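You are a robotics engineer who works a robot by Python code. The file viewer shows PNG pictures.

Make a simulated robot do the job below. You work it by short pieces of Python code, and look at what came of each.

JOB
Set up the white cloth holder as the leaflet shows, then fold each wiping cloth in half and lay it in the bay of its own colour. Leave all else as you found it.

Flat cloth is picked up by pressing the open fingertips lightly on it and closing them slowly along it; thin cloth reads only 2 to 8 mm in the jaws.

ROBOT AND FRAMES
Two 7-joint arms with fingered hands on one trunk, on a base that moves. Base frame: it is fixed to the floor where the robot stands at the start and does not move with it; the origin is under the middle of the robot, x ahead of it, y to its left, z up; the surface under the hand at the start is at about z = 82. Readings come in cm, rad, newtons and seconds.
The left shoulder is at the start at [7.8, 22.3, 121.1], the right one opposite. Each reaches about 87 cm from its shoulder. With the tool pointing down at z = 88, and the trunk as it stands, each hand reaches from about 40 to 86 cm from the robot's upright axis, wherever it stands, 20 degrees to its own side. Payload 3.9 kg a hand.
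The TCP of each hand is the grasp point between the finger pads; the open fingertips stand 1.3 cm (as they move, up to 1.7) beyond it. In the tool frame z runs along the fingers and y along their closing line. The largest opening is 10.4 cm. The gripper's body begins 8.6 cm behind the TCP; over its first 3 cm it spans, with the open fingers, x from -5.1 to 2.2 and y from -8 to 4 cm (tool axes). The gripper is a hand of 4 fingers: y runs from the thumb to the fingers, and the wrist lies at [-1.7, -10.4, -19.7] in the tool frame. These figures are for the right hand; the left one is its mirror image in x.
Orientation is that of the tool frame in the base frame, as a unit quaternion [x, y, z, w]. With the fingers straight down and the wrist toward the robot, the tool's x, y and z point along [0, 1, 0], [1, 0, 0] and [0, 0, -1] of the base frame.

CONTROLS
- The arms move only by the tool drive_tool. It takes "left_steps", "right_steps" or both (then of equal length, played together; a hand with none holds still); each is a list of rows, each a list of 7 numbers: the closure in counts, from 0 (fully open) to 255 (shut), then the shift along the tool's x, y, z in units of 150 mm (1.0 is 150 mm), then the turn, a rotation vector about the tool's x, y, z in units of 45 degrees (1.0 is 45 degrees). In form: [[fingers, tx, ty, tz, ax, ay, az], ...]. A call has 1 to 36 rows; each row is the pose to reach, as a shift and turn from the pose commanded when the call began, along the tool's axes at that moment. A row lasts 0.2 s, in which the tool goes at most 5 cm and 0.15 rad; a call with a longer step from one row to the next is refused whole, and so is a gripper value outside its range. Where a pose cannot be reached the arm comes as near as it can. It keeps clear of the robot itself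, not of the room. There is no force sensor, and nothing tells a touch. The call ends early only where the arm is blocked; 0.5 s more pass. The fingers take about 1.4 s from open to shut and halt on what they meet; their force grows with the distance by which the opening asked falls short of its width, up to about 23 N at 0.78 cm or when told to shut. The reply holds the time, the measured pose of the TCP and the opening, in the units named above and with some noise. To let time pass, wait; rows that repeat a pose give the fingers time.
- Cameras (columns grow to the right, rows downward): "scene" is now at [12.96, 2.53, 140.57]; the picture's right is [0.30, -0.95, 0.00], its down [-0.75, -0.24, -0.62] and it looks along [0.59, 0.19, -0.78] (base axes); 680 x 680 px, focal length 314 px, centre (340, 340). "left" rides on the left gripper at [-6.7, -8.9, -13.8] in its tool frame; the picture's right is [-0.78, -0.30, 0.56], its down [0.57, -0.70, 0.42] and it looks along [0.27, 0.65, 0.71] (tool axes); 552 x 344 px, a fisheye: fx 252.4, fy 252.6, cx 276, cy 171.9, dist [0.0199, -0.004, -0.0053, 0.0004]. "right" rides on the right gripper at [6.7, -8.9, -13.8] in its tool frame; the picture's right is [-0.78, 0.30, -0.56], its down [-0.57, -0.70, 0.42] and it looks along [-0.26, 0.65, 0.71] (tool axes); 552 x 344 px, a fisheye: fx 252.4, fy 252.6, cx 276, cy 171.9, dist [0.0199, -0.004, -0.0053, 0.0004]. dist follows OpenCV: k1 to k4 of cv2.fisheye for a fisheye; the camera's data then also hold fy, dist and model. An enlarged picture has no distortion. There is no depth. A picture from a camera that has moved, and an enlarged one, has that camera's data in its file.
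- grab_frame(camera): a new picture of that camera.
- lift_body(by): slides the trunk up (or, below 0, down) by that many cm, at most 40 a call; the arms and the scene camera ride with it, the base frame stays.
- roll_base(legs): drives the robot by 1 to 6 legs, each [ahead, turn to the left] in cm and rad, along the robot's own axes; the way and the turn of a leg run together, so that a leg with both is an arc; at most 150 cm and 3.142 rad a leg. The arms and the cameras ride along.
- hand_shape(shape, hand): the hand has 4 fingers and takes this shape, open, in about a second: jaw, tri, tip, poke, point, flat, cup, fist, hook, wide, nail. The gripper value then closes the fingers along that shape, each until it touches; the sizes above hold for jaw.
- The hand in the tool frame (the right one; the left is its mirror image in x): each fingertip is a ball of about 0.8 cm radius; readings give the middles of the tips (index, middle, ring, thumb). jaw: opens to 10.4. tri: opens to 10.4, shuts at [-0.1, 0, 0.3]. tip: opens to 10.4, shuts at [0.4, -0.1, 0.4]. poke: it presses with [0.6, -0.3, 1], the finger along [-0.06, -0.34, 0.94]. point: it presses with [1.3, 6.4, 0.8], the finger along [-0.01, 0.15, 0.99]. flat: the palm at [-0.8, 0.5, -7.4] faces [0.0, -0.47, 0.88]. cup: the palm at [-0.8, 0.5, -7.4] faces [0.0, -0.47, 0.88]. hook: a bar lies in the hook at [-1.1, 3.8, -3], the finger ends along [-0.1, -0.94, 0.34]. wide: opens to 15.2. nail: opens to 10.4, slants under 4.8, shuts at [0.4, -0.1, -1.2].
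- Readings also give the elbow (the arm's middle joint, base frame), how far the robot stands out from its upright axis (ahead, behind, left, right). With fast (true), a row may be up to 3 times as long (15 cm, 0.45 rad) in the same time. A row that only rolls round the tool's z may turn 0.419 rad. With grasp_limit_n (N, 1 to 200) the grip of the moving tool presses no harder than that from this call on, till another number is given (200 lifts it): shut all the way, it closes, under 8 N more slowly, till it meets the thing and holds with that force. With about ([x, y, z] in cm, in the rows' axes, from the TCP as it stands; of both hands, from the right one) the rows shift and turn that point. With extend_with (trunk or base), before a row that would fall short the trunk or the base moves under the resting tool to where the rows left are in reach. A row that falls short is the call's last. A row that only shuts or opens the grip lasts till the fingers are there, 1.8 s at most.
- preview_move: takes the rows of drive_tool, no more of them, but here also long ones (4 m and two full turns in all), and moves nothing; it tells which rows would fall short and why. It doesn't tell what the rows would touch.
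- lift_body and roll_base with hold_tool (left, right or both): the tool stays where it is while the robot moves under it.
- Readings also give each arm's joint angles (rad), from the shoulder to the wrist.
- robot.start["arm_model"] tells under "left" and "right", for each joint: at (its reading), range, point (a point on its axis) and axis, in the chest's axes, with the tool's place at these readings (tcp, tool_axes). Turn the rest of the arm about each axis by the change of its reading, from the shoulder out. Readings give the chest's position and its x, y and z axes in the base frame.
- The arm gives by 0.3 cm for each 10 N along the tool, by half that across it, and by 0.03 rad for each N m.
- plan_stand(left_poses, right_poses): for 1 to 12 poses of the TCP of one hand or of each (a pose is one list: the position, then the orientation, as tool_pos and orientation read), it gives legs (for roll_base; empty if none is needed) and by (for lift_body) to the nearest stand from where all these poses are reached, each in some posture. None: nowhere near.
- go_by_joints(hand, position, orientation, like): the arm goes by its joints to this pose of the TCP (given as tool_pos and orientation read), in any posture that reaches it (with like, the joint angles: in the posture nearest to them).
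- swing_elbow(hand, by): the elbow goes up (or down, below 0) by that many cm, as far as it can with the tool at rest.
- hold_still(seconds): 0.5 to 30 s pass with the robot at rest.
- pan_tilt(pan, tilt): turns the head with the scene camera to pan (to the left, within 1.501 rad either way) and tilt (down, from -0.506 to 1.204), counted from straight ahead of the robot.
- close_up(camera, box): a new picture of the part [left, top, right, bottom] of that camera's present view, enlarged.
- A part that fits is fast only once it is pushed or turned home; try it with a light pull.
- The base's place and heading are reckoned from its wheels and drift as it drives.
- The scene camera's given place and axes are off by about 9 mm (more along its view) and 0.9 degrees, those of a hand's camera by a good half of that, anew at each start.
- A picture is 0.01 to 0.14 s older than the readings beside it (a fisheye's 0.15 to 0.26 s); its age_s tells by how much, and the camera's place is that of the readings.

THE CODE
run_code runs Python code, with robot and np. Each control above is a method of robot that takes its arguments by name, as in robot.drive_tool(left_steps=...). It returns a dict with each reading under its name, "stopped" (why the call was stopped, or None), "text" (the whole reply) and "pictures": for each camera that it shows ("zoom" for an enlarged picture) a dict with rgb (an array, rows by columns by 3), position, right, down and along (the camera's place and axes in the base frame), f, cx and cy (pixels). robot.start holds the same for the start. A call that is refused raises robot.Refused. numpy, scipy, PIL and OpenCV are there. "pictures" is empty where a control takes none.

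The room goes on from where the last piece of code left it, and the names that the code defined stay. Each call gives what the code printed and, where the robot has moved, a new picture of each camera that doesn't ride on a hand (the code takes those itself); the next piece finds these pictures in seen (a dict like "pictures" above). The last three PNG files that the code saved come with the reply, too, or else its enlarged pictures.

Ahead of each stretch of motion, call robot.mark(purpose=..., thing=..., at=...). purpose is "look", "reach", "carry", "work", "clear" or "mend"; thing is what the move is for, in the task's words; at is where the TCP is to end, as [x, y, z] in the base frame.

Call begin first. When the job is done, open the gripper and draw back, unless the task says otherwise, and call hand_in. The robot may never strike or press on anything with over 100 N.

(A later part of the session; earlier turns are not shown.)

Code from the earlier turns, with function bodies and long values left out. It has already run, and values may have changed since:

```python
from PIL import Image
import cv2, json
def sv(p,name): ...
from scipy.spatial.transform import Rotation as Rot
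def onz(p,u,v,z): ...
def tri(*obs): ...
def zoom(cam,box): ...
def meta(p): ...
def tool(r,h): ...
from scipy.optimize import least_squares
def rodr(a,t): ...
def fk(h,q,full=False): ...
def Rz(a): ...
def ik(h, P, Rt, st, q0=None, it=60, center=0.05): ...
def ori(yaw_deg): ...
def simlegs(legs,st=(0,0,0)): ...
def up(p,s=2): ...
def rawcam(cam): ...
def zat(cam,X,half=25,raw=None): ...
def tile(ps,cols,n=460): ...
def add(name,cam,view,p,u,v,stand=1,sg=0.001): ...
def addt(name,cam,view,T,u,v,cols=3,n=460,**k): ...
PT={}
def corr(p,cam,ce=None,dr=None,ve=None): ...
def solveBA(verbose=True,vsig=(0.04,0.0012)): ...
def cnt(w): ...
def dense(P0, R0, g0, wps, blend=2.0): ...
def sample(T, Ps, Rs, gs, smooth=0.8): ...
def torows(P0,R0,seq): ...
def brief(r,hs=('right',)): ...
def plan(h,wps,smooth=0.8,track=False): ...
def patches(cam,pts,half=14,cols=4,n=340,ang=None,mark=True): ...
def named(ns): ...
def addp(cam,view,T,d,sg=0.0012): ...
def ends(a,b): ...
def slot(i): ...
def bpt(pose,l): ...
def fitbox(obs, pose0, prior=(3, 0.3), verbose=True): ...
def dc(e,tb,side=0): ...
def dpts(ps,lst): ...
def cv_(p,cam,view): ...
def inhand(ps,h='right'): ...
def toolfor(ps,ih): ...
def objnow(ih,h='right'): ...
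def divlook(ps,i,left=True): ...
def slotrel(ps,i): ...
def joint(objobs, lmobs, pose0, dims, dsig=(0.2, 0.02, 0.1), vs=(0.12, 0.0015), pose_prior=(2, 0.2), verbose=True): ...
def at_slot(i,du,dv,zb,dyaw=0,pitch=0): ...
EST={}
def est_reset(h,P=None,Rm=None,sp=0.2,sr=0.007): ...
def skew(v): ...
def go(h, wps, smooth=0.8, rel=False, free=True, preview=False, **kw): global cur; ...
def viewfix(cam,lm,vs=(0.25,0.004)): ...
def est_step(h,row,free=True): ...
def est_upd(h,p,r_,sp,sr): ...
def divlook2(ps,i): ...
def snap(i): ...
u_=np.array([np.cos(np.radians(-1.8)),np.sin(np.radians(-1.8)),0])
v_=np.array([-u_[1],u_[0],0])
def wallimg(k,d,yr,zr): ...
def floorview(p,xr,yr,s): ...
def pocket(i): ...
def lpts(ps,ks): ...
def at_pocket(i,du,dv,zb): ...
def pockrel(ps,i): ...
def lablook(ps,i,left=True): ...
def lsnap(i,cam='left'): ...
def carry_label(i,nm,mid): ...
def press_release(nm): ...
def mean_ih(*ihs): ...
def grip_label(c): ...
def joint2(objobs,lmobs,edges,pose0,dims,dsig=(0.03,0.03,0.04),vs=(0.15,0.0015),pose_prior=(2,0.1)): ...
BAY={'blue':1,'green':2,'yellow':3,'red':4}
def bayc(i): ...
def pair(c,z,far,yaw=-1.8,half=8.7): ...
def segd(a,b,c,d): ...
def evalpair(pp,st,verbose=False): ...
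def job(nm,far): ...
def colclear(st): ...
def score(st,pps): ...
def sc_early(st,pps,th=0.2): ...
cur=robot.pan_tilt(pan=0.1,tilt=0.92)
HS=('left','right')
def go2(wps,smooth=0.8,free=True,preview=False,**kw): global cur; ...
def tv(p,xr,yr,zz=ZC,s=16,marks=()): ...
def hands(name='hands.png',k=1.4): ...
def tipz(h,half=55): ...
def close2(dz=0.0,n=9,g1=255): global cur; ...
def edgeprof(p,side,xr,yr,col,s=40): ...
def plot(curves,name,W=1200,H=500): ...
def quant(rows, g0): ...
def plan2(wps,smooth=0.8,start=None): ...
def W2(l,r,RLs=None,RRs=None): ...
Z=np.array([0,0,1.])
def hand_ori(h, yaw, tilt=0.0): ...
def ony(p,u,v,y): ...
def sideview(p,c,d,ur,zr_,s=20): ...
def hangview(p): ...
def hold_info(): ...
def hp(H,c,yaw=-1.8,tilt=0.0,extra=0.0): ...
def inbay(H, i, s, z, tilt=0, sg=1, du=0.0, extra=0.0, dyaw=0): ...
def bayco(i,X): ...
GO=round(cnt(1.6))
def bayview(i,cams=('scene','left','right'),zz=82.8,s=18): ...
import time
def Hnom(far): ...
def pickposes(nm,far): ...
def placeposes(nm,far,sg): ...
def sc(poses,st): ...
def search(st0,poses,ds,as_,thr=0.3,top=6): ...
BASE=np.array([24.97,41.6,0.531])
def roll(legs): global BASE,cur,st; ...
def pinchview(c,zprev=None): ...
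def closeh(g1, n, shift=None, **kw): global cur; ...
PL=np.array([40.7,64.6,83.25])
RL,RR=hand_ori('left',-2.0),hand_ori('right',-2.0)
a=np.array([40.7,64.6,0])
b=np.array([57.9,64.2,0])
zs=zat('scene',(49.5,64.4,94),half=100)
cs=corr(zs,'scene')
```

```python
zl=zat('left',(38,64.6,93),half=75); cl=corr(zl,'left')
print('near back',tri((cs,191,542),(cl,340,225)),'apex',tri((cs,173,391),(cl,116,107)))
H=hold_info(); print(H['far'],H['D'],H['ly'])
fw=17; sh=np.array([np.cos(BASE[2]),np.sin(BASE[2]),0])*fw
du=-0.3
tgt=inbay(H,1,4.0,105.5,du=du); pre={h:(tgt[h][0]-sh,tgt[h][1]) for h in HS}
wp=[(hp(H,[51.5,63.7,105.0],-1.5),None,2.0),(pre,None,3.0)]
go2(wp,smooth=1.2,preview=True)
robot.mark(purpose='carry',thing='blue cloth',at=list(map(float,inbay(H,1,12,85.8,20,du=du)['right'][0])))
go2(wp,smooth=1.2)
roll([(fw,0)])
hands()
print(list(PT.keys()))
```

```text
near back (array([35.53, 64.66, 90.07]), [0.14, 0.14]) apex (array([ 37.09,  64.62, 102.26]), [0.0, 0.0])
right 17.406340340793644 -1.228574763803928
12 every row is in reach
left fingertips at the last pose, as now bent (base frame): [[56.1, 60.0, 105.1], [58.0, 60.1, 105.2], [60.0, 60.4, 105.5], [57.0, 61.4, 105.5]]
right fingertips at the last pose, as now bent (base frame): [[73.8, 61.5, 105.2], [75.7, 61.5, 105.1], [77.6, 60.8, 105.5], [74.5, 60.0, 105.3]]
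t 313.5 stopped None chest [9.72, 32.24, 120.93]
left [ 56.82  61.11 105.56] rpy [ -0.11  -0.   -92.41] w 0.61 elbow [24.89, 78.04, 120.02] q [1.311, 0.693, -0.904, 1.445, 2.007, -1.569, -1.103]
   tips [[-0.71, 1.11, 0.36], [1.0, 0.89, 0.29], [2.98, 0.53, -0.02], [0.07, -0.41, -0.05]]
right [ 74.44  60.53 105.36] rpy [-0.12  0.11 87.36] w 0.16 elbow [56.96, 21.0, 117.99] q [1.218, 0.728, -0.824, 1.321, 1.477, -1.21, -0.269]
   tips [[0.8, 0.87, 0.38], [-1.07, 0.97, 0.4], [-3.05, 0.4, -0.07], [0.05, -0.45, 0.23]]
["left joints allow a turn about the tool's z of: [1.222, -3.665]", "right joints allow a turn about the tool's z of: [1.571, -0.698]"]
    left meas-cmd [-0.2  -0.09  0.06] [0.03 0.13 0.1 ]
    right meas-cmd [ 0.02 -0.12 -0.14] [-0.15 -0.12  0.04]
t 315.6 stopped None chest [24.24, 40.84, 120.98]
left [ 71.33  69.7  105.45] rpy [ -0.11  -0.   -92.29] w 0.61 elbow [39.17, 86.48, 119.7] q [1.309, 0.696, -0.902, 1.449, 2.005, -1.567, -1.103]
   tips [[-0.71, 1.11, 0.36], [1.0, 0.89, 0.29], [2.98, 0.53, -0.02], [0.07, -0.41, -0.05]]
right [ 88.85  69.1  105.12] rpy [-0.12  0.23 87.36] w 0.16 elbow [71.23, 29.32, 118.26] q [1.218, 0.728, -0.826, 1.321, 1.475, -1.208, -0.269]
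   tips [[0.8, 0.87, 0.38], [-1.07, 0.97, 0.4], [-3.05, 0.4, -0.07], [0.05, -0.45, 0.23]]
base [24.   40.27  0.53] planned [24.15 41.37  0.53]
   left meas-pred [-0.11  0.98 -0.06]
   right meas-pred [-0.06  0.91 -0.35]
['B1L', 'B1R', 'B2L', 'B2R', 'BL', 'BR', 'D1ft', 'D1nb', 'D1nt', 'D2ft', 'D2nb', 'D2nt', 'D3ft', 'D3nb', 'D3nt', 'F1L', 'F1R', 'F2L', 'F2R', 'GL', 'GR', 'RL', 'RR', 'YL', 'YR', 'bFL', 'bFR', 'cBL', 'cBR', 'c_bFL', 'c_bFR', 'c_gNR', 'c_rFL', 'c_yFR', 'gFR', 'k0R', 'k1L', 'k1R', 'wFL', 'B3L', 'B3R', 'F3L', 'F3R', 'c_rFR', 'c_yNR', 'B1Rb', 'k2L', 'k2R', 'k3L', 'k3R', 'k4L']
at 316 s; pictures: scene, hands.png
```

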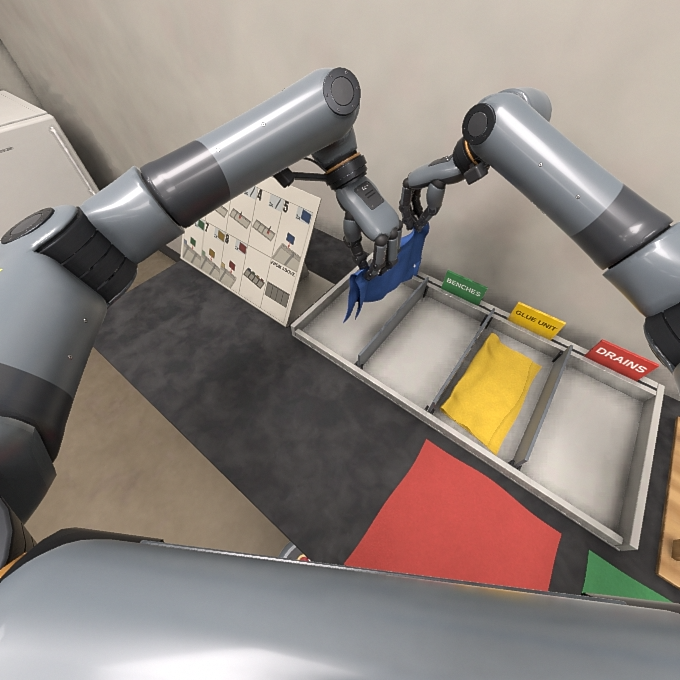

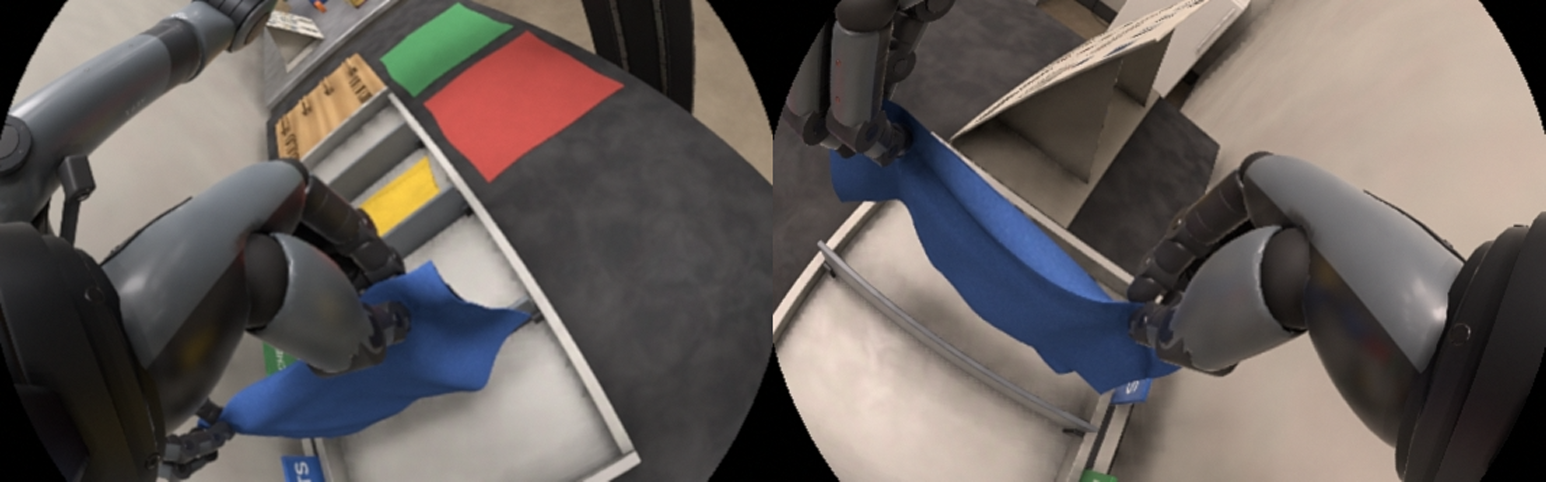

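```python
for h in HS:
    EST[h][0][:2]=tool(cur,h)[0][:2]; print(h,EST[h][0])
def basepose(r):
    ax=np.array(r['chest axes']); return np.array([r['chest position'][0],r['chest position'][1],np.arctan2(ax[0][1],ax[0][0])])
BASE=basepose(cur); st=tuple(BASE)+(121,); print(BASE)
def roll(legs):
    global cur,BASE,st
    cur=robot.roll_base(legs=[list(map(float,l)) for l in legs]); brief(cur,HS)
    nb=basepose(cur); print('base',nb,'planned',simlegs(legs,BASE))
    Rd=Rz(nb[2]-BASE[2])
    for h in HS:
        P,Rm,C=EST[h]; P=Rd@(P-[BASE[0],BASE[1],0])+[nb[0],nb[1],0]
        EST[h]=[P,Rd@Rm,C+np.diag([0.3**2,0.3**2,0.02**2,0.001**2,0.001**2,0.005**2])]
        print('  ',h,'meas-pred',tool(cur,h)[0]-P); est_upd(h,*tool(cur,h),0.2,0.005)
    BASE=nb; st=tuple(nb)+(121,)
im,tl=patches('scene',named(['wFL','F1L','F1R','F2L','F3R','k2L','k3L','cBR']),half=14); sv(im,'lm.png')
zs=zat('scene',(80,69,99),half=65); cs=corr(zs,'scene'); zl=zat('left',(70,70,96),half=110); zr=zat('right',(86,69,96),half=110)
sv(np.hstack([zs['rgb'],cv2.resize(zl['rgb'],(680,680))]),'z.png'); sv(zr,'a.png')
```

```text
left [ 71.33  69.7  105.5 ]
right [ 88.85  69.1  105.4 ]
[24.24 40.84  0.53]
at 318 s; pictures: lm.png, z.png, a.png
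```

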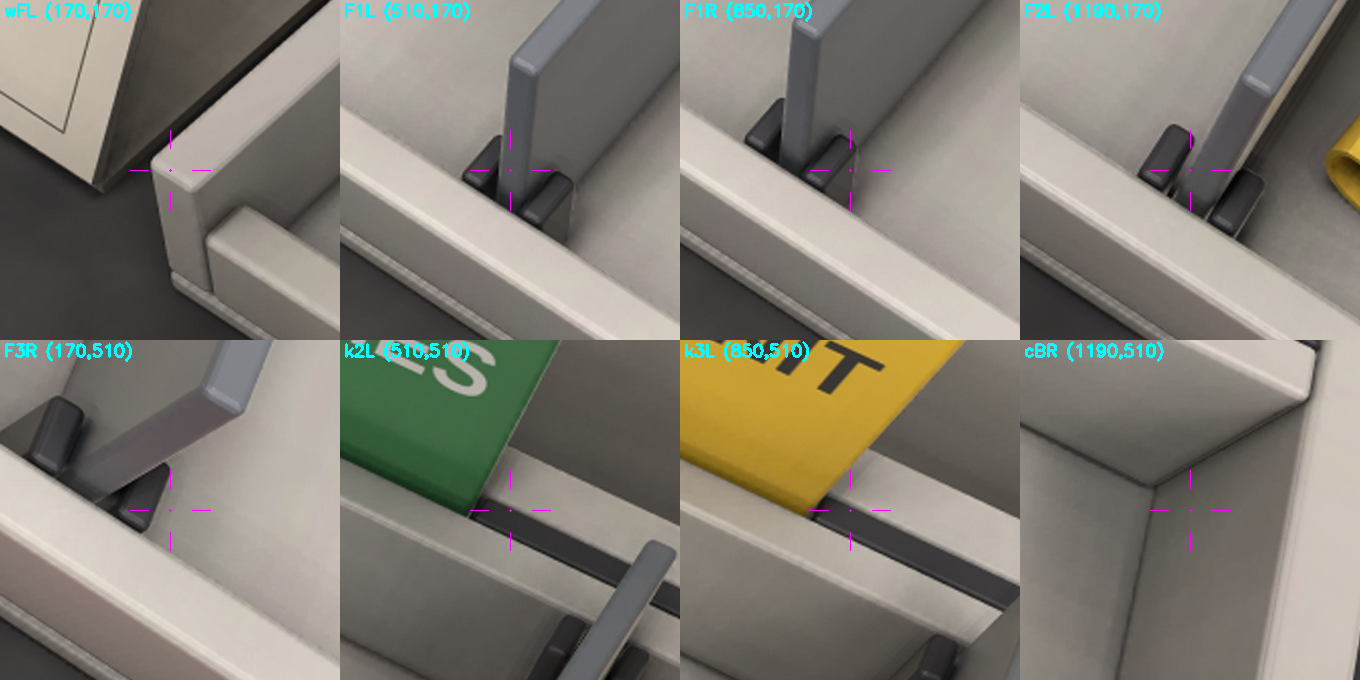

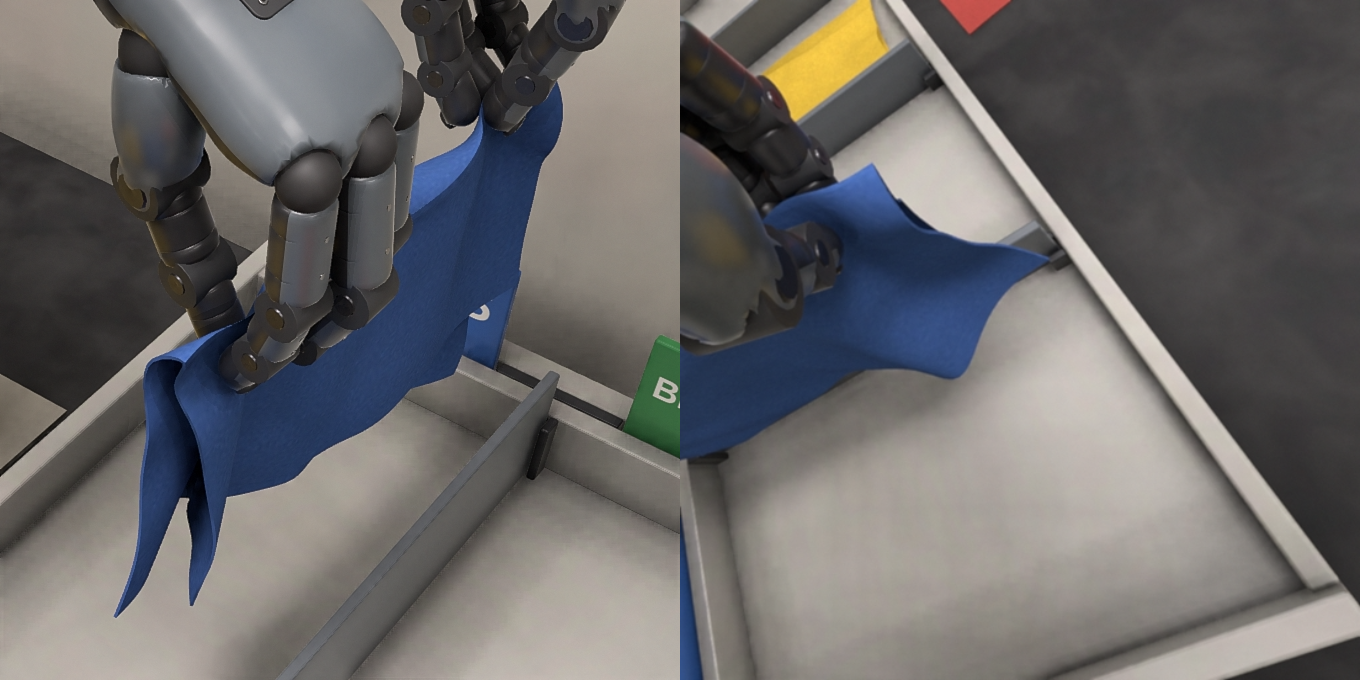

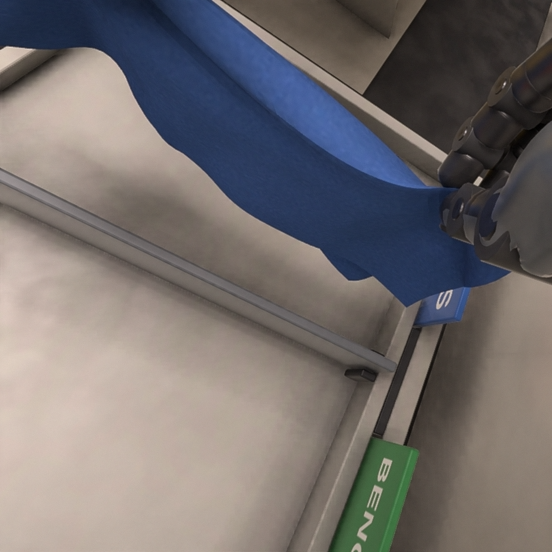

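```python
def fitdrift(tl,obs):
    c0=np.array([80,48,0.]); pts=[(PT[n],onz(tl[n],u,v,PT[n][2])) for n,(u,v) in obs.items()]
    def res(x): return np.concatenate([((Rz(x[2])@(a-c0)+c0+[x[0],x[1],0])-b)[:2] for a,b in pts])
    s=least_squares(res,np.zeros(3)); print('drift',s.x[:2],np.degrees(s.x[2]),'res',res(s.x).round(2)); return s.x
DR=fitdrift(tl,{'F1L':(485,160),'F1R':(830,160),'F2L':(1167,155),'F3R':(145,495),'k2L':(480,506),'k3L':(822,508),'cBR':(1151,487)})
cl=corr(zl,'left'); cr=corr(zr,'right')
def wmap(X): c0=np.array([80,48,0.]); return Rz(DR[2])@(np.array(X,float)-c0)+c0+[DR[0],DR[1],0]
def bayco(i,X):
    d=Rz(-DR[2])@(np.array(X)-wmap(bayc(i))); return np.array([d@u_,d@v_+8.2,X[2]])
def inbay(H,i,s,z,tilt=0,sg=1,du=0.0,extra=0.0,dyaw=0):
    c=wmap(np.array(bayc(i),float)+du*u_+sg*(s-8.2)*v_); c[2]=z
    return hp(H,c,-1.8+np.degrees(DR[2])+dyaw,sg*tilt,extra)
k=552/680
for nm,o in [('near back',((cs,116,616),(cl,(1050-680)*k,259*k))),('far front',((cs,516,287),(cr,406,305))),('far back',((cs,456,372),(cr,352,280))),('far top',((cs,560,110),(cr,510,272)))]:
    X,e=tri(*o); print(nm,bayco(1,X),e)
for h in HS: print(h,bayco(1,EST[h][0]))
for s_ in (2.5,3.5,4.5): print('near front',s_,bayco(1,ony(cs,191,605,66.3+s_)),'bulge',bayco(1,ony(cl,(960-680)*k,378*k,70+s_)))
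```

```text
drift [0.   0.77] -0.2559374727859245 res [-0.32  0.38 -0.37  0.44 -0.37  0.19 -0.3  -0.12  0.47  0.09  0.61 -0.16  0.29 -0.82]
near back [-14.78   3.55  94.81] [0.21, 0.21]
far front [11.27  1.28 94.74] [0.08, 0.08]
far back [ 8.85  2.11 91.07] [0.08, 0.08]
far top [ 11.62   1.71 103.31] [0.29, 0.29]
left [ -9.46   3.12 105.5 ]
right [  8.07   3.15 105.4 ]
near front 2.5 [-11.56   2.15  93.61] bulge [-8.98  5.94 94.2 ]
near front 3.5 [-9.89  3.21 91.28] bulge [-10.17   6.9   98.24]
near front 4.5 [-8.22  4.27 88.95] bulge [-11.35   7.86 102.27]
at 318 s; pictures: none, as the robot has not moved
```

```python
ref3=np.array(Image.open('bay.png'))
now3=bayview(3,('scene',))
def reg(ref,now,pts,s=18,r=26,w=30):
    out=[]
    for (u,v) in pts:
        f=lambda im:cv2.GaussianBlur((im[...,0].astype(np.float32)-im[...,2]),(0,0),1)
        a=cv2.copyMakeBorder(f(ref),60,60,60,60,cv2.BORDER_REPLICATE); b=cv2.copyMakeBorder(f(now),60,60,60,60,cv2.BORDER_REPLICATE)
        t=a[v+60-r:v+60+r,u+60-r:u+60+r]; m=cv2.matchTemplate(b[v+60-r-w:v+60+r+w,u+60-r-w:u+60+r+w],t,cv2.TM_CCOEFF_NORMED)
        j,i=np.unravel_index(m.argmax(),m.shape); out.append((-(j-w)/s,-(i-w)/s,round(float(m.max()),2)))
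    return np.array(out)
print('du, dv, score\n',reg(ref3,now3,[(313,114),(298,563),(76,524),(95,72)]))
sv(np.hstack([ref3,now3,bayview(1,('scene',)),bayview(1,('left',))]),'a.png')
```

```text
du, dv, score
 [[0.06 0.44 0.99]
 [0.06 0.39 0.98]
 [0.06 0.39 0.98]
 [0.11 0.5  0.98]]
at 318 s; pictures: a.png
```

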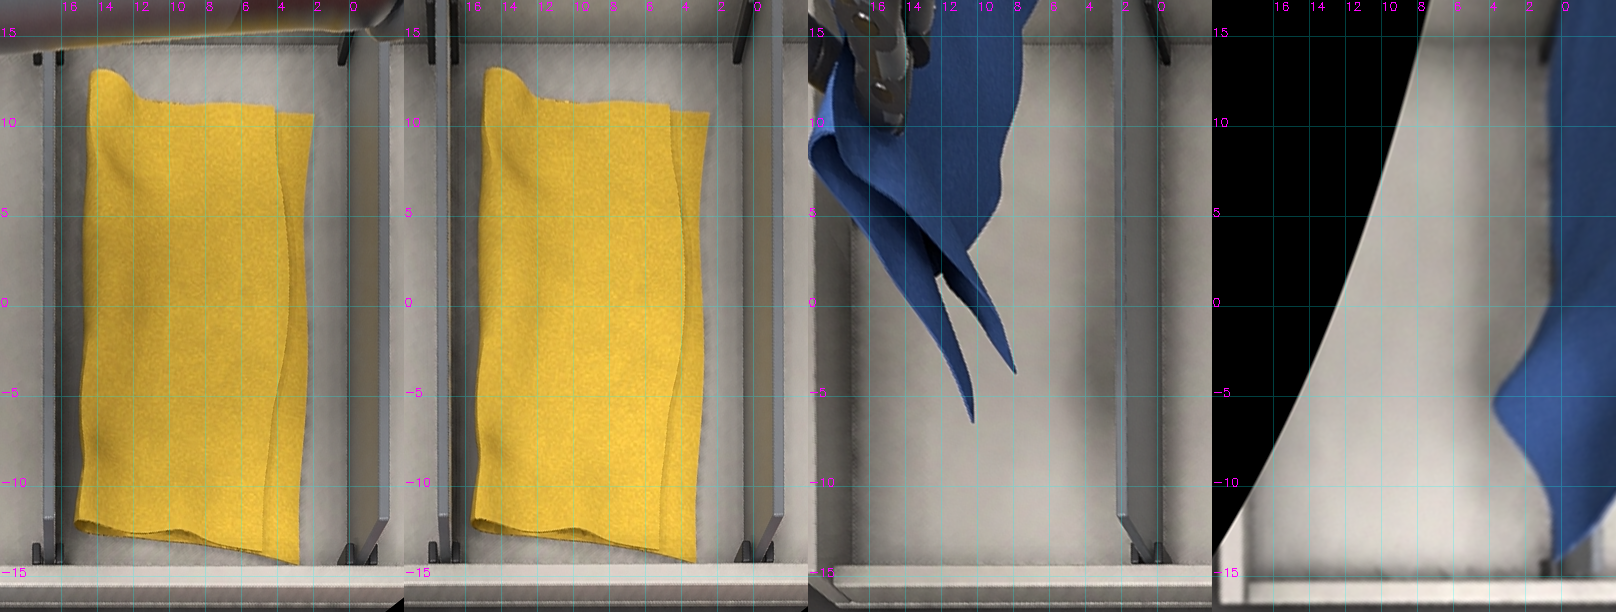

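```python
DR=np.array([0.08,0.42,0.0]); H=hold_info(); du=0.9
lay=[((3.2,101,0),2.2),((2.5,98.3,0),1.5),((0.3,96.3,0),1.3),((0.3,94.0,1),1.3),((1.3,92.4,4),1.3),((4.7,89.4,11),1.3),((8.2,86.7,17),1.3),((10.0,85.4,20),1.0)]
wp=[(inbay(H,1,*a,du=du),None,v) for a,v in lay]
seq=go2(wp,smooth=0.7,preview=True)
def wrist(h,P,Rm): return P+Rm@np.array([-1.7 if h=='right' else 1.7,-10.4,-19.7])
print(np.array([wrist('left',*q[:2]) for q in seq['left'][::3]]))
go2(wp,smooth=0.7)
hands()
sv(zat('scene',(76,74,88),half=75),'z.png')
```

```text
22 every row is in reach
left fingertips at the last pose, as now bent (base frame): [[72.2, 75.3, 84.8], [74.1, 75.4, 84.9], [76.0, 75.6, 85.4], [73.0, 76.5, 85.7]]
right fingertips at the last pose, as now bent (base frame): [[89.9, 76.4, 85.4], [91.8, 76.5, 85.3], [93.6, 75.7, 85.5], [90.6, 75.0, 85.0]]
[[ 73.5   80.02 125.07]
 [ 74.94  79.53 120.27]
 [ 74.94  77.64 116.78]
 [ 74.9   76.44 113.73]
 [ 74.91  76.81 111.79]
 [ 74.94  77.66 110.01]
 [ 74.97  78.66 108.24]
 [ 74.99  79.11 107.46]]
t 323.1 stopped None chest [24.05, 40.81, 120.93]
left [72.89 76.11 85.56] rpy [ -0.05  20.17 -92.22] w 0.46 elbow [40.19, 83.96, 113.76] q [1.18, 0.546, -1.203, 1.267, 1.588, -1.36, -1.258]
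   tips [[-0.71, 1.11, 0.36], [1.09, 1.05, 0.3], [2.97, 0.55, 0.06], [0.07, -0.25, -0.06]]
right [90.62 75.42 85.08] rpy [  0.07 -19.58  87.54] w 0.17 elbow [66.86, 35.16, 108.18] q [0.984, 0.368, -0.7, 0.813, 1.6, -0.742, -0.913]
   tips [[0.8, 0.87, 0.38], [-1.07, 0.97, 0.4], [-3.05, 0.4, -0.07], [0.05, -0.45, 0.23]]
["left joints allow a turn about the tool's z of: [0.873, -3.665]", "right joints allow a turn about the tool's z of: [0.175, -0.175]"]
    left meas-cmd [-0.23 -0.02  0.16] [ 0.19 -0.1  -0.07]
    right meas-cmd [-0.02 -0.16 -0.32] [-0.4  -0.13 -0.04]
at 323 s; pictures: scene, hands.png, z.png
```

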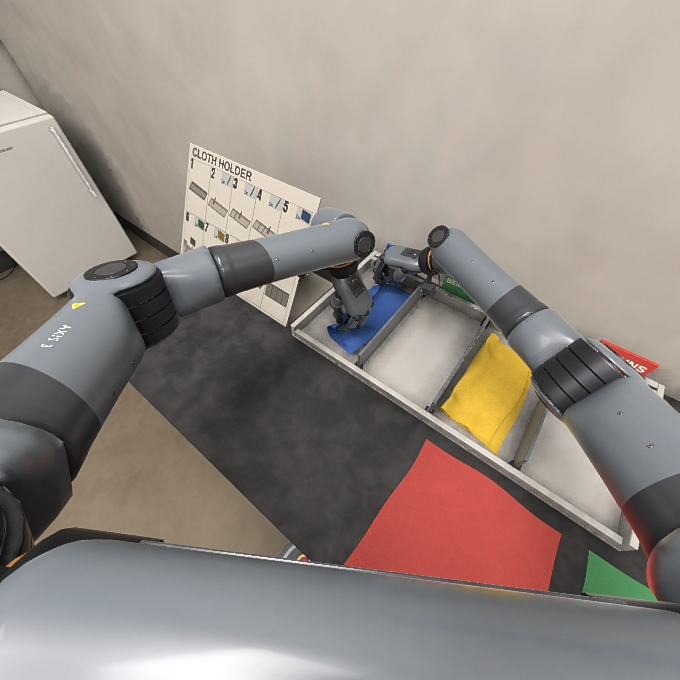

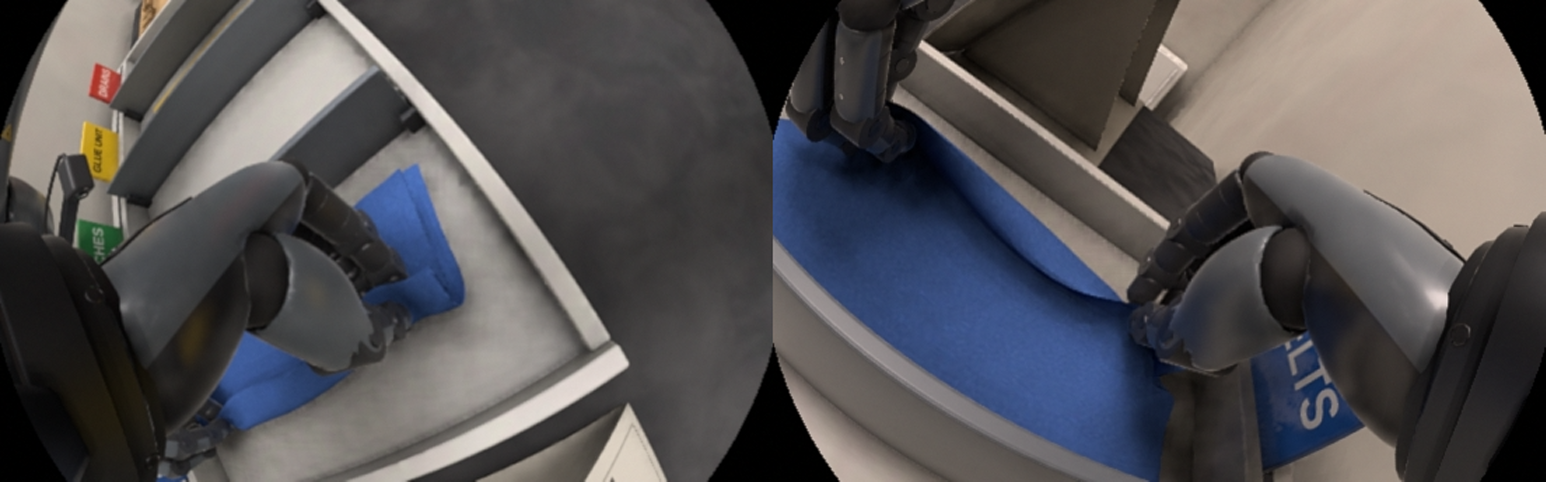

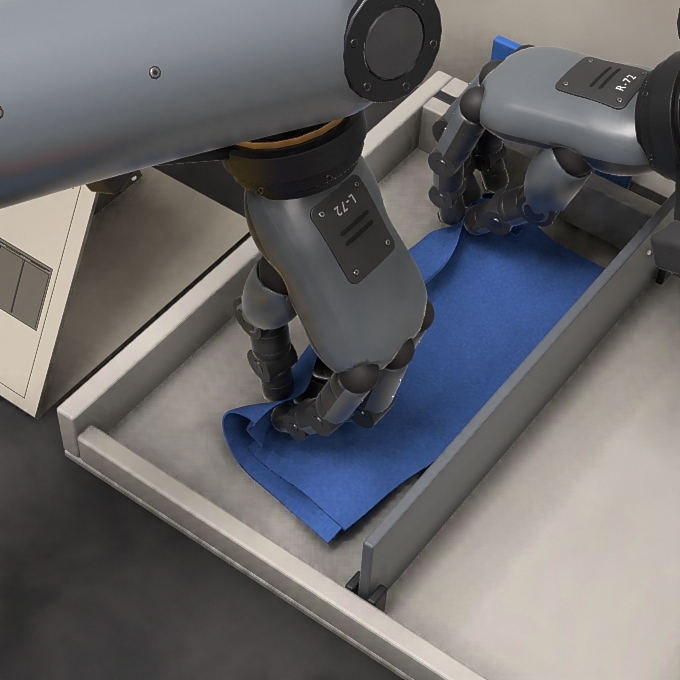

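```python
H=hold_info(); H['R']={h:Rot.from_euler('x',-20,degrees=True).as_matrix()@H['R'][h] for h in HS}
wp=[(inbay(H,1,10.9,85.35,22,du=du),None,0.8),(inbay(H,1,11.6,85.35,24,du=du),GO,0.5),(inbay(H,1,13.2,85.4,27,du=du),None,0.7),(inbay(H,1,13.2,87.5,27,du=du-0.3),None,1.2),(inbay(H,1,9.5,92,14,du=du-1.5),None,2.0)]
seq=go2(wp,smooth=0.5,preview=True)
print(np.array([wrist('left',*q[:2]) for q in seq['left'][::2]])); print([r[0] for r in plan2(wp,0.5)[0]['left']])
print(Rot.from_matrix(inbay(H,1,10,85.4,20,du=du)['left'][1]@EST['left'][1].T).as_rotvec(degrees=True))
```

```text
12 every row is in reach
left fingertips at the last pose, as now bent (base frame): [[70.7, 74.7, 91.4], [72.6, 74.8, 91.6], [74.5, 75.1, 91.9], [71.7, 76.0, 92.2]]
right fingertips at the last pose, as now bent (base frame): [[88.4, 76.0, 91.9], [90.3, 76.1, 91.9], [92.2, 75.3, 92.1], [89.1, 74.6, 91.7]]
[[ 74.89  79.11 107.5 ]
 [ 74.93  79.2  107.54]
 [ 74.94  79.39 107.63]
 [ 74.79  79.6  108.72]
 [ 74.23  80.1  111.28]
 [ 73.54  80.89 113.48]]
[255.0, 255.0, 236.0, 216.0, 216.0, 216.0, 216.0, 216.0, 216.0, 216.0, 216.0, 216.0]
[0.   0.   0.23]
at 323 s; pictures: scene
```

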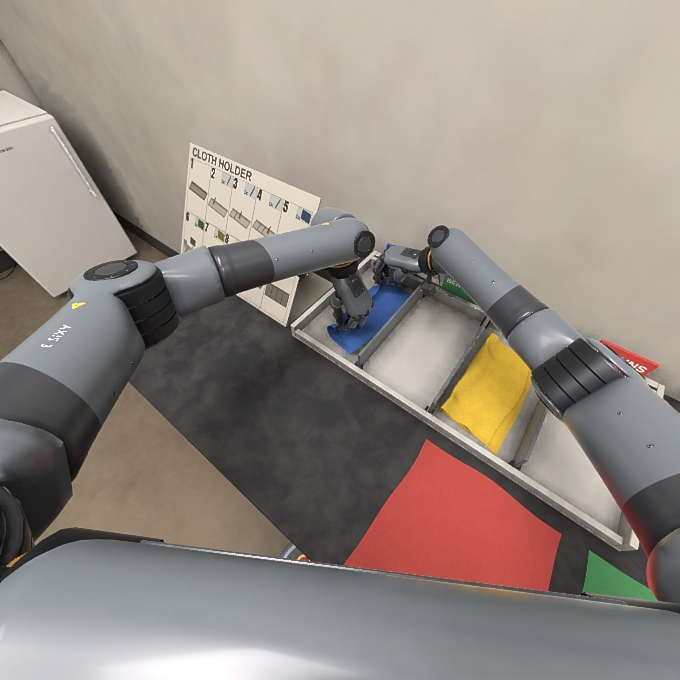

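```python
wp=[(inbay(H,1,10.6,85.35,21,du=du),None,0.8),(inbay(H,1,10.9,85.35,22,du=du),GO,0.5),(inbay(H,1,11.4,85.35,24,du=du),None,0.5,2.0),(inbay(H,1,13.2,85.4,27,du=du),None,0.7),(inbay(H,1,13.2,87.5,27,du=du-0.3),None,1.2),(inbay(H,1,9.0,92,16,du=du-2),None,2.0)]
robot.mark(purpose='clear',thing='blue cloth',at=list(map(float,wp[-1][0]['right'][0])))
go2(wp,smooth=0.5)
hands()
sv(zat('scene',(76,74,88),half=75),'z.png')
sv(bayview(1),'bay1.png')
```

```text
t 326.4 stopped None chest [24.06, 40.84, 120.91]
left [70.84 75.24 92.11] rpy [ -0.29  16.43 -92.01] w 1.69 elbow [38.55, 86.68, 116.8] q [1.216, 0.684, -1.129, 1.459, 1.705, -1.433, -1.175]
   tips [[-0.77, 1.63, 0.39], [1.1, 1.6, 0.37], [3.03, 1.56, -0.01], [-0.1, -1.66, 0.28]]
right [88.49 74.46 91.97] rpy [  0.22 -16.09  87.65] w 1.52 elbow [68.62, 30.28, 110.25] q [0.993, 0.578, -0.843, 1.199, 1.489, -0.763, -0.517]
   tips [[0.75, 1.59, 0.4], [-1.13, 1.62, 0.41], [-3.09, 1.61, -0.04], [0.01, -1.72, 0.28]]
["left joints allow a turn about the tool's z of: [1.222, -2.793]", "right joints allow a turn about the tool's z of: [1.571, -0.524]"]
    left meas-cmd [-0.21  0.04  0.11] [ 0.44  0.14 -0.01]
    right meas-cmd [-0.17 -0.18 -0.03] [ 0.18  0.02 -0.1 ]
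at 326 s; pictures: scene, hands.png, z.png, bay1.png
```

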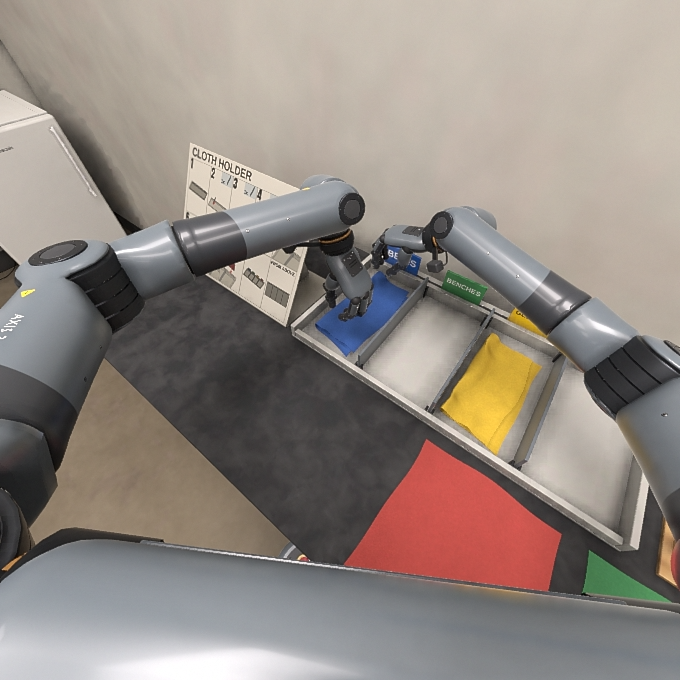

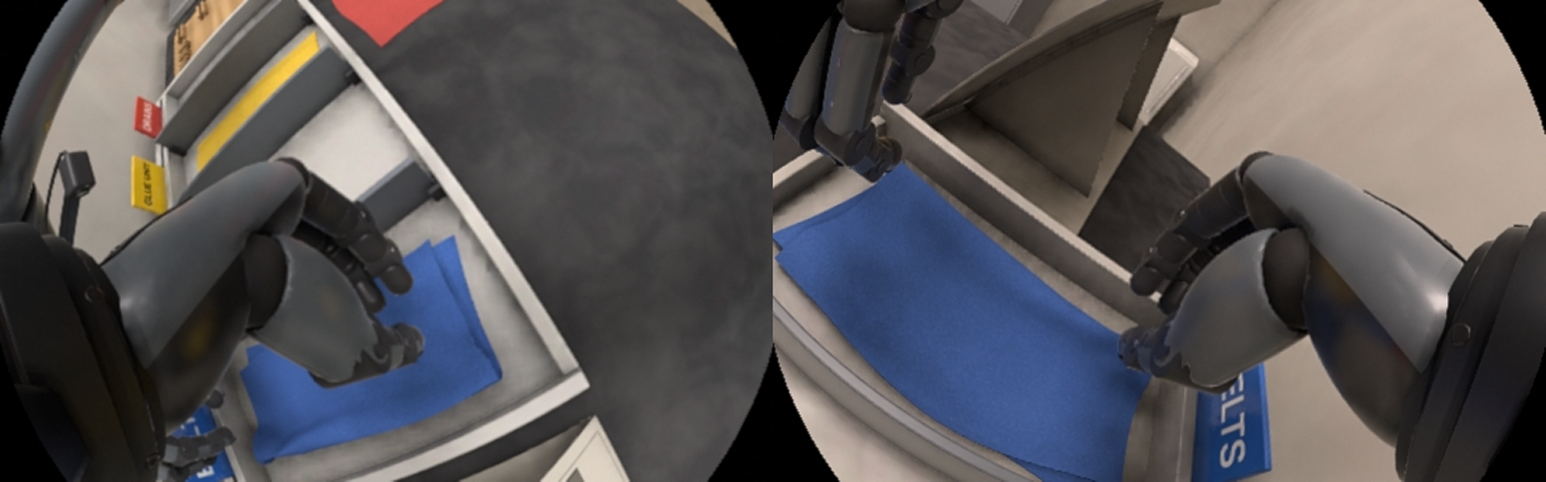

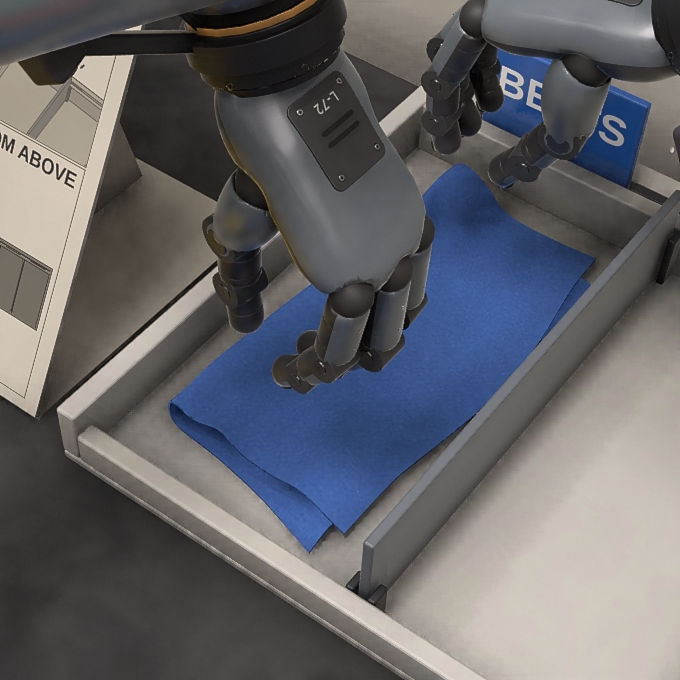

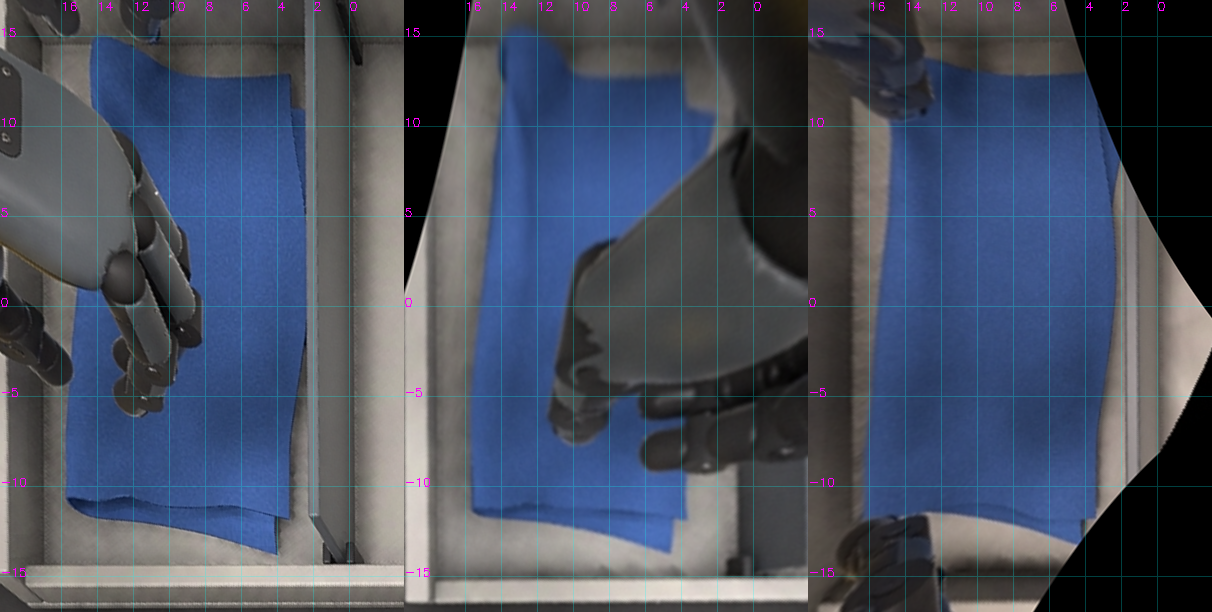

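```python
t0=time.time(); BASE=basepose(cur); s0=tuple(BASE); print(s0)
def placeposes(nm,far,sg):
    Hn=Hnom(far); return [inbay(Hn,BAY[nm],3,105,0,sg,0),inbay(Hn,BAY[nm],0.3,95,0,sg,0),inbay(Hn,BAY[nm],12.6,85.5,26,sg,0)]
c1=search(s0,pickposes('green','right'),range(-12,1,4),np.arange(-1.1,-0.55,0.1),0.35,top=5)
for r in c1:
    print('pick',r)
    for sg in (1,-1):
        for q in search(tuple(r[4]),placeposes('green','right',sg),range(0,13,4),np.arange(0,0.9,0.1),0.33,top=2): print('      place',sg,q)
print(time.time()-t0)
```

```text
(np.float64(24.06), np.float64(40.84), np.float64(0.5266131978287977))
pick (np.float64(21.499999999999993), -4, np.float64(-0.7), np.float64(0.35), array([20.2 , 40.15, -0.17]))
      place 1 (np.float64(11.5), 4, np.float64(0.3), np.float64(0.35), array([24.18, 40.07,  0.13]))
      place 1 (np.float64(12.5), 0, np.float64(0.5), np.float64(0.51), array([20.2 , 40.15,  0.33]))
      place -1 (np.float64(12.5), 0, np.float64(0.5), np.float64(0.34), array([20.2 , 40.15,  0.33]))
      place -1 (np.float64(14.0), 4, np.float64(0.4), np.float64(0.51), array([24.17, 40.27,  0.23]))
pick (np.float64(22.499999999999996), 0, np.float64(-0.9), np.float64(0.37), array([24.06, 40.84, -0.37]))
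      place 1 (np.float64(12.5), 0, np.float64(0.5), np.float64(0.39), array([24.06, 40.84,  0.13]))
      place 1 (np.float64(15.000000000000002), 0, np.float64(0.6), np.float64(0.6), array([24.06, 40.84,  0.23]))
      place -1 (np.float64(15.000000000000002), 0, np.float64(0.6), np.float64(0.52), array([24.06, 40.84,  0.23]))
      place -1 (np.float64(16.5), 4, np.float64(0.5), np.float64(0.43), array([27.99, 40.37,  0.13]))
pick (np.float64(23.999999999999996), -4, np.float64(-0.8), np.float64(0.41), array([20.2 , 40.35, -0.27]))
      place 1 (np.float64(14.0), 4, np.float64(0.4), np.float64(0.35), array([24.16, 40.07,  0.13]))
      place 1 (np.float64(15.000000000000002), 0, np.float64(0.6), np.float64(0.52), array([20.2 , 40.35,  0.33]))
      place -1 (np.float64(15.000000000000002), 0, np.float64(0.6), np.float64(0.36), array([20.2 , 40.35,  0.33]))
      place -1 (np.float64(16.5), 4, np.float64(0.5), np.float64(0.51), array([24.16, 40.27,  0.23]))
pick (np.float64(25.0), 0, np.float64(-1.0), np.float64(0.36), array([24.06, 40.84, -0.47]))
      place 1 (np.float64(15.000000000000002), 0, np.float64(0.6), np.float64(0.39), array([24.06, 40.84,  0.13]))
      place 1 (np.float64(17.5), 0, np.float64(0.7), np.float64(0.6), array([24.06, 40.84,  0.23]))
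      place -1 (np.float64(17.5), 0, np.float64(0.7), np.float64(0.52), array([24.06, 40.84,  0.23]))
      place -1 (np.float64(19.0), 4, np.float64(0.6), np.float64(0.43), array([27.94, 40.17,  0.13]))
pick (np.float64(25.499999999999993), -8, np.float64(-0.7), np.float64(0.4), array([16.34, 39.46, -0.17]))
      place 1 (np.float64(16.5), 4, np.float64(0.5), np.float64(0.51), array([20.29, 39.78,  0.33]))
      place 1 (np.float64(17.5), 0, np.float64(0.7), np.float64(0.47), array([16.34, 39.46,  0.53]))
      place -1 (np.float64(18.0), 8, np.float64(0.4), np.float64(0.51), array([24.28, 39.7 ,  0.23]))
      place -1 (np.float64(19.0), 4, np.float64(0.6), np.float64(0.47), array([20.25, 39.97,  0.43]))
9.257696866989136
at 326 s; pictures: none, as the robot has not moved
```

```python
def prepose(leg,tgt):
    nb=simlegs([leg],BASE); Rd=Rz(BASE[2]-nb[2])
    return {h:(Rd@(np.array(P,float)-[nb[0],nb[1],0])+[BASE[0],BASE[1],0],Rd@Rm) for h,(P,Rm) in tgt.items()}
leg=(-4,-0.8); G7=round(cnt(7.2))
RL,RR=hand_ori('left',-3.3,0.9),hand_ori('right',-3.3,0.0)
pre=prepose(leg,W2([39.0,6.8,94],[56.2,5.8,94],RL,RR)); print({h:pre[h][0] for h in HS})
wp=[(W2([66.5,64,96],[83.5,65,96],hand_ori('left',6),hand_ori('right',6)),round(cnt(3.5)),4.0),(pre,G7,4.3)]
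seq=go2(wp,smooth=1.0,preview=True); st=tuple(BASE)+(121,)
print([round(float(evalpair({h:seq[h][k][:2] for h in HS},st)),2) for k in range(0,len(seq['left']),2)])
print(np.array([wrist('left',*q[:2]) for q in seq['left'][:6]])); print([r[0] for r in plan2(wp,1.0)[0]['left']])
evalpair(pre,st,True)
```

```text
{'left': array([61.23, 30.96, 94.  ]), 'right': array([73.93, 42.6 , 94.  ])}
15 every row is in reach
left fingertips at the last pose, as now bent (base frame): [[61.8, 29.2, 93.6], [63.2, 30.5, 93.6], [64.7, 31.9, 94.0], [60.2, 32.2, 93.7]]
right fingertips at the last pose, as now bent (base frame): [[72.3, 43.2, 93.6], [73.7, 44.5, 93.6], [75.2, 45.9, 94.0], [75.1, 41.3, 93.8]]
[0.53, 0.56, 0.62, 0.52, 0.42, 0.43, 0.45, 0.44]
[[ 72.85  79.66 113.84]
 [ 72.39  79.25 114.07]
 [ 71.12  78.12 114.61]
 [ 69.36  76.52 115.19]
 [ 67.55  74.34 115.5 ]
 [ 65.86  71.02 115.45]]
[216.0, 216.0, 201.0, 187.0, 172.0, 160.0, 148.0, 136.0, 125.0, 113.0, 101.0, 90.0, 78.0, 78.0, 78.0]
     left [ 1.14  0.12 -1.43  1.98  0.67 -1.16  0.76] err 0.00 mg 0.52 el [ 45.03  73.33 109.11] body 8.0 dd 21.7
     right [ 0.33  1.23 -0.32  2.07  1.88 -1.43 -1.1 ] err 0.00 mg 0.44 el [ 62.48   6.85 112.46] body 32.9 dd 21.7
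at 326 s; pictures: scene
```

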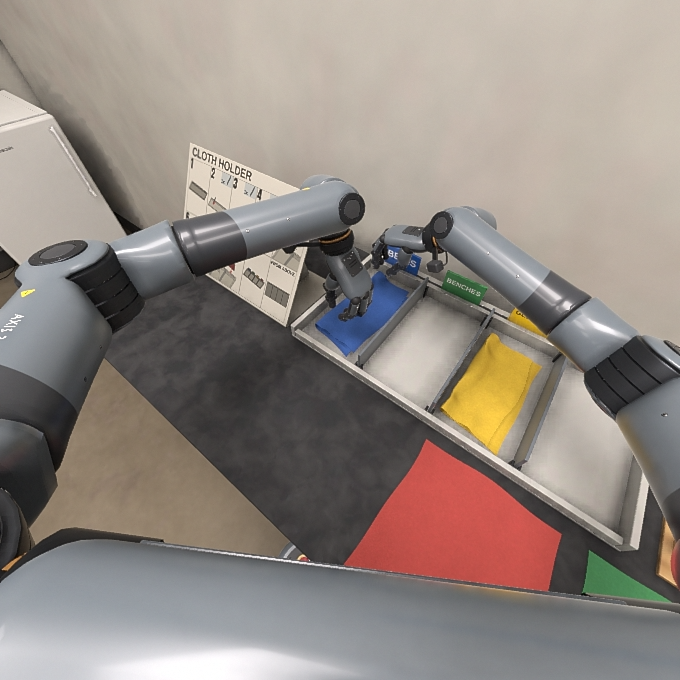

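```python
robot.mark(purpose='reach',thing='green cloth',at=[56.2,5.8,83.1])
go2(wp,smooth=1.0)
zb1=zat('scene',(81,74,84),half=60)
roll([leg])
def preview_cloth(c):
    zq=corr(zat('scene',(c[0],c[1],82),half=130),'scene'); mk=[EST[h][0] for h in HS]; xr=(round(c[0]-17),round(c[0]+18)); yr=(round(c[1]-17),round(c[1]+17))
    sv(np.hstack([tv(zq,xr,yr,marks=mk),tv(corr(rawcam('right'),'right'),xr,yr,marks=mk),tv(corr(rawcam('left'),'left'),xr,yr,marks=mk)]),'top.png')
preview_cloth((47,6)); sv(zb1,'b1.png'); hands()
```

```text
t 329.7 stopped None chest [23.94, 40.8, 120.8]
left [61.48 30.84 94.19] rpy [ -0.14  -0.68 -47.29] w 7.17 elbow [44.65, 73.2, 108.47] q [1.124, 0.106, -1.405, 1.972, 0.674, -1.182, 0.733]
   tips [[-1.11, 4.28, 0.45], [1.08, 4.4, 0.29], [3.23, 4.44, -0.1], [0.01, -4.38, 0.28]]
right [74.09 42.67 94.02] rpy [  0.     0.   132.56] w 7.45 elbow [63.68, 6.57, 118.43] q [0.531, 1.424, -0.585, 2.066, 2.04, -1.253, -1.168]
   tips [[1.14, 4.32, 0.43], [-1.12, 4.32, 0.35], [-3.29, 4.38, 0.06], [-0.07, -4.51, 0.3]]
["left joints allow a turn about the tool's z of: [1.396, -0.524]", "right joints allow a turn about the tool's z of: [1.396, -2.443]"]
    left meas-cmd [ 0.25 -0.12  0.19] [0.06 0.25 0.17]
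    right meas-cmd [0.16 0.07 0.02] [-0.   -0.    0.02]
t 332.3 stopped None chest [20.19, 40.33, 120.92]
left [39.23  6.6  94.04] rpy [ -0.09  -0.69 -93.32] w 7.18 elbow [58.16, 47.74, 108.33] q [1.122, 0.106, -1.405, 1.97, 0.674, -1.18, 0.731]
   tips [[-1.11, 4.28, 0.45], [1.08, 4.4, 0.29], [3.23, 4.44, -0.1], [0.01, -4.38, 0.28]]
right [56.4   5.85 94.04] rpy [ 0.11  0.12 86.56] w 7.45 elbow [23.63, -12.43, 118.42] q [0.531, 1.422, -0.585, 2.068, 2.039, -1.255, -1.164]
   tips [[1.14, 4.32, 0.43], [-1.12, 4.32, 0.35], [-3.29, 4.38, 0.06], [-0.07, -4.51, 0.3]]
base [20.19 40.33 -0.27] planned [20.2  40.35 -0.27]
   left meas-pred [ 0.24 -0.05  0.  ]
   right meas-pred [0.21 0.15 0.04]
at 332 s; pictures: scene, top.png, b1.png, hands.png
```

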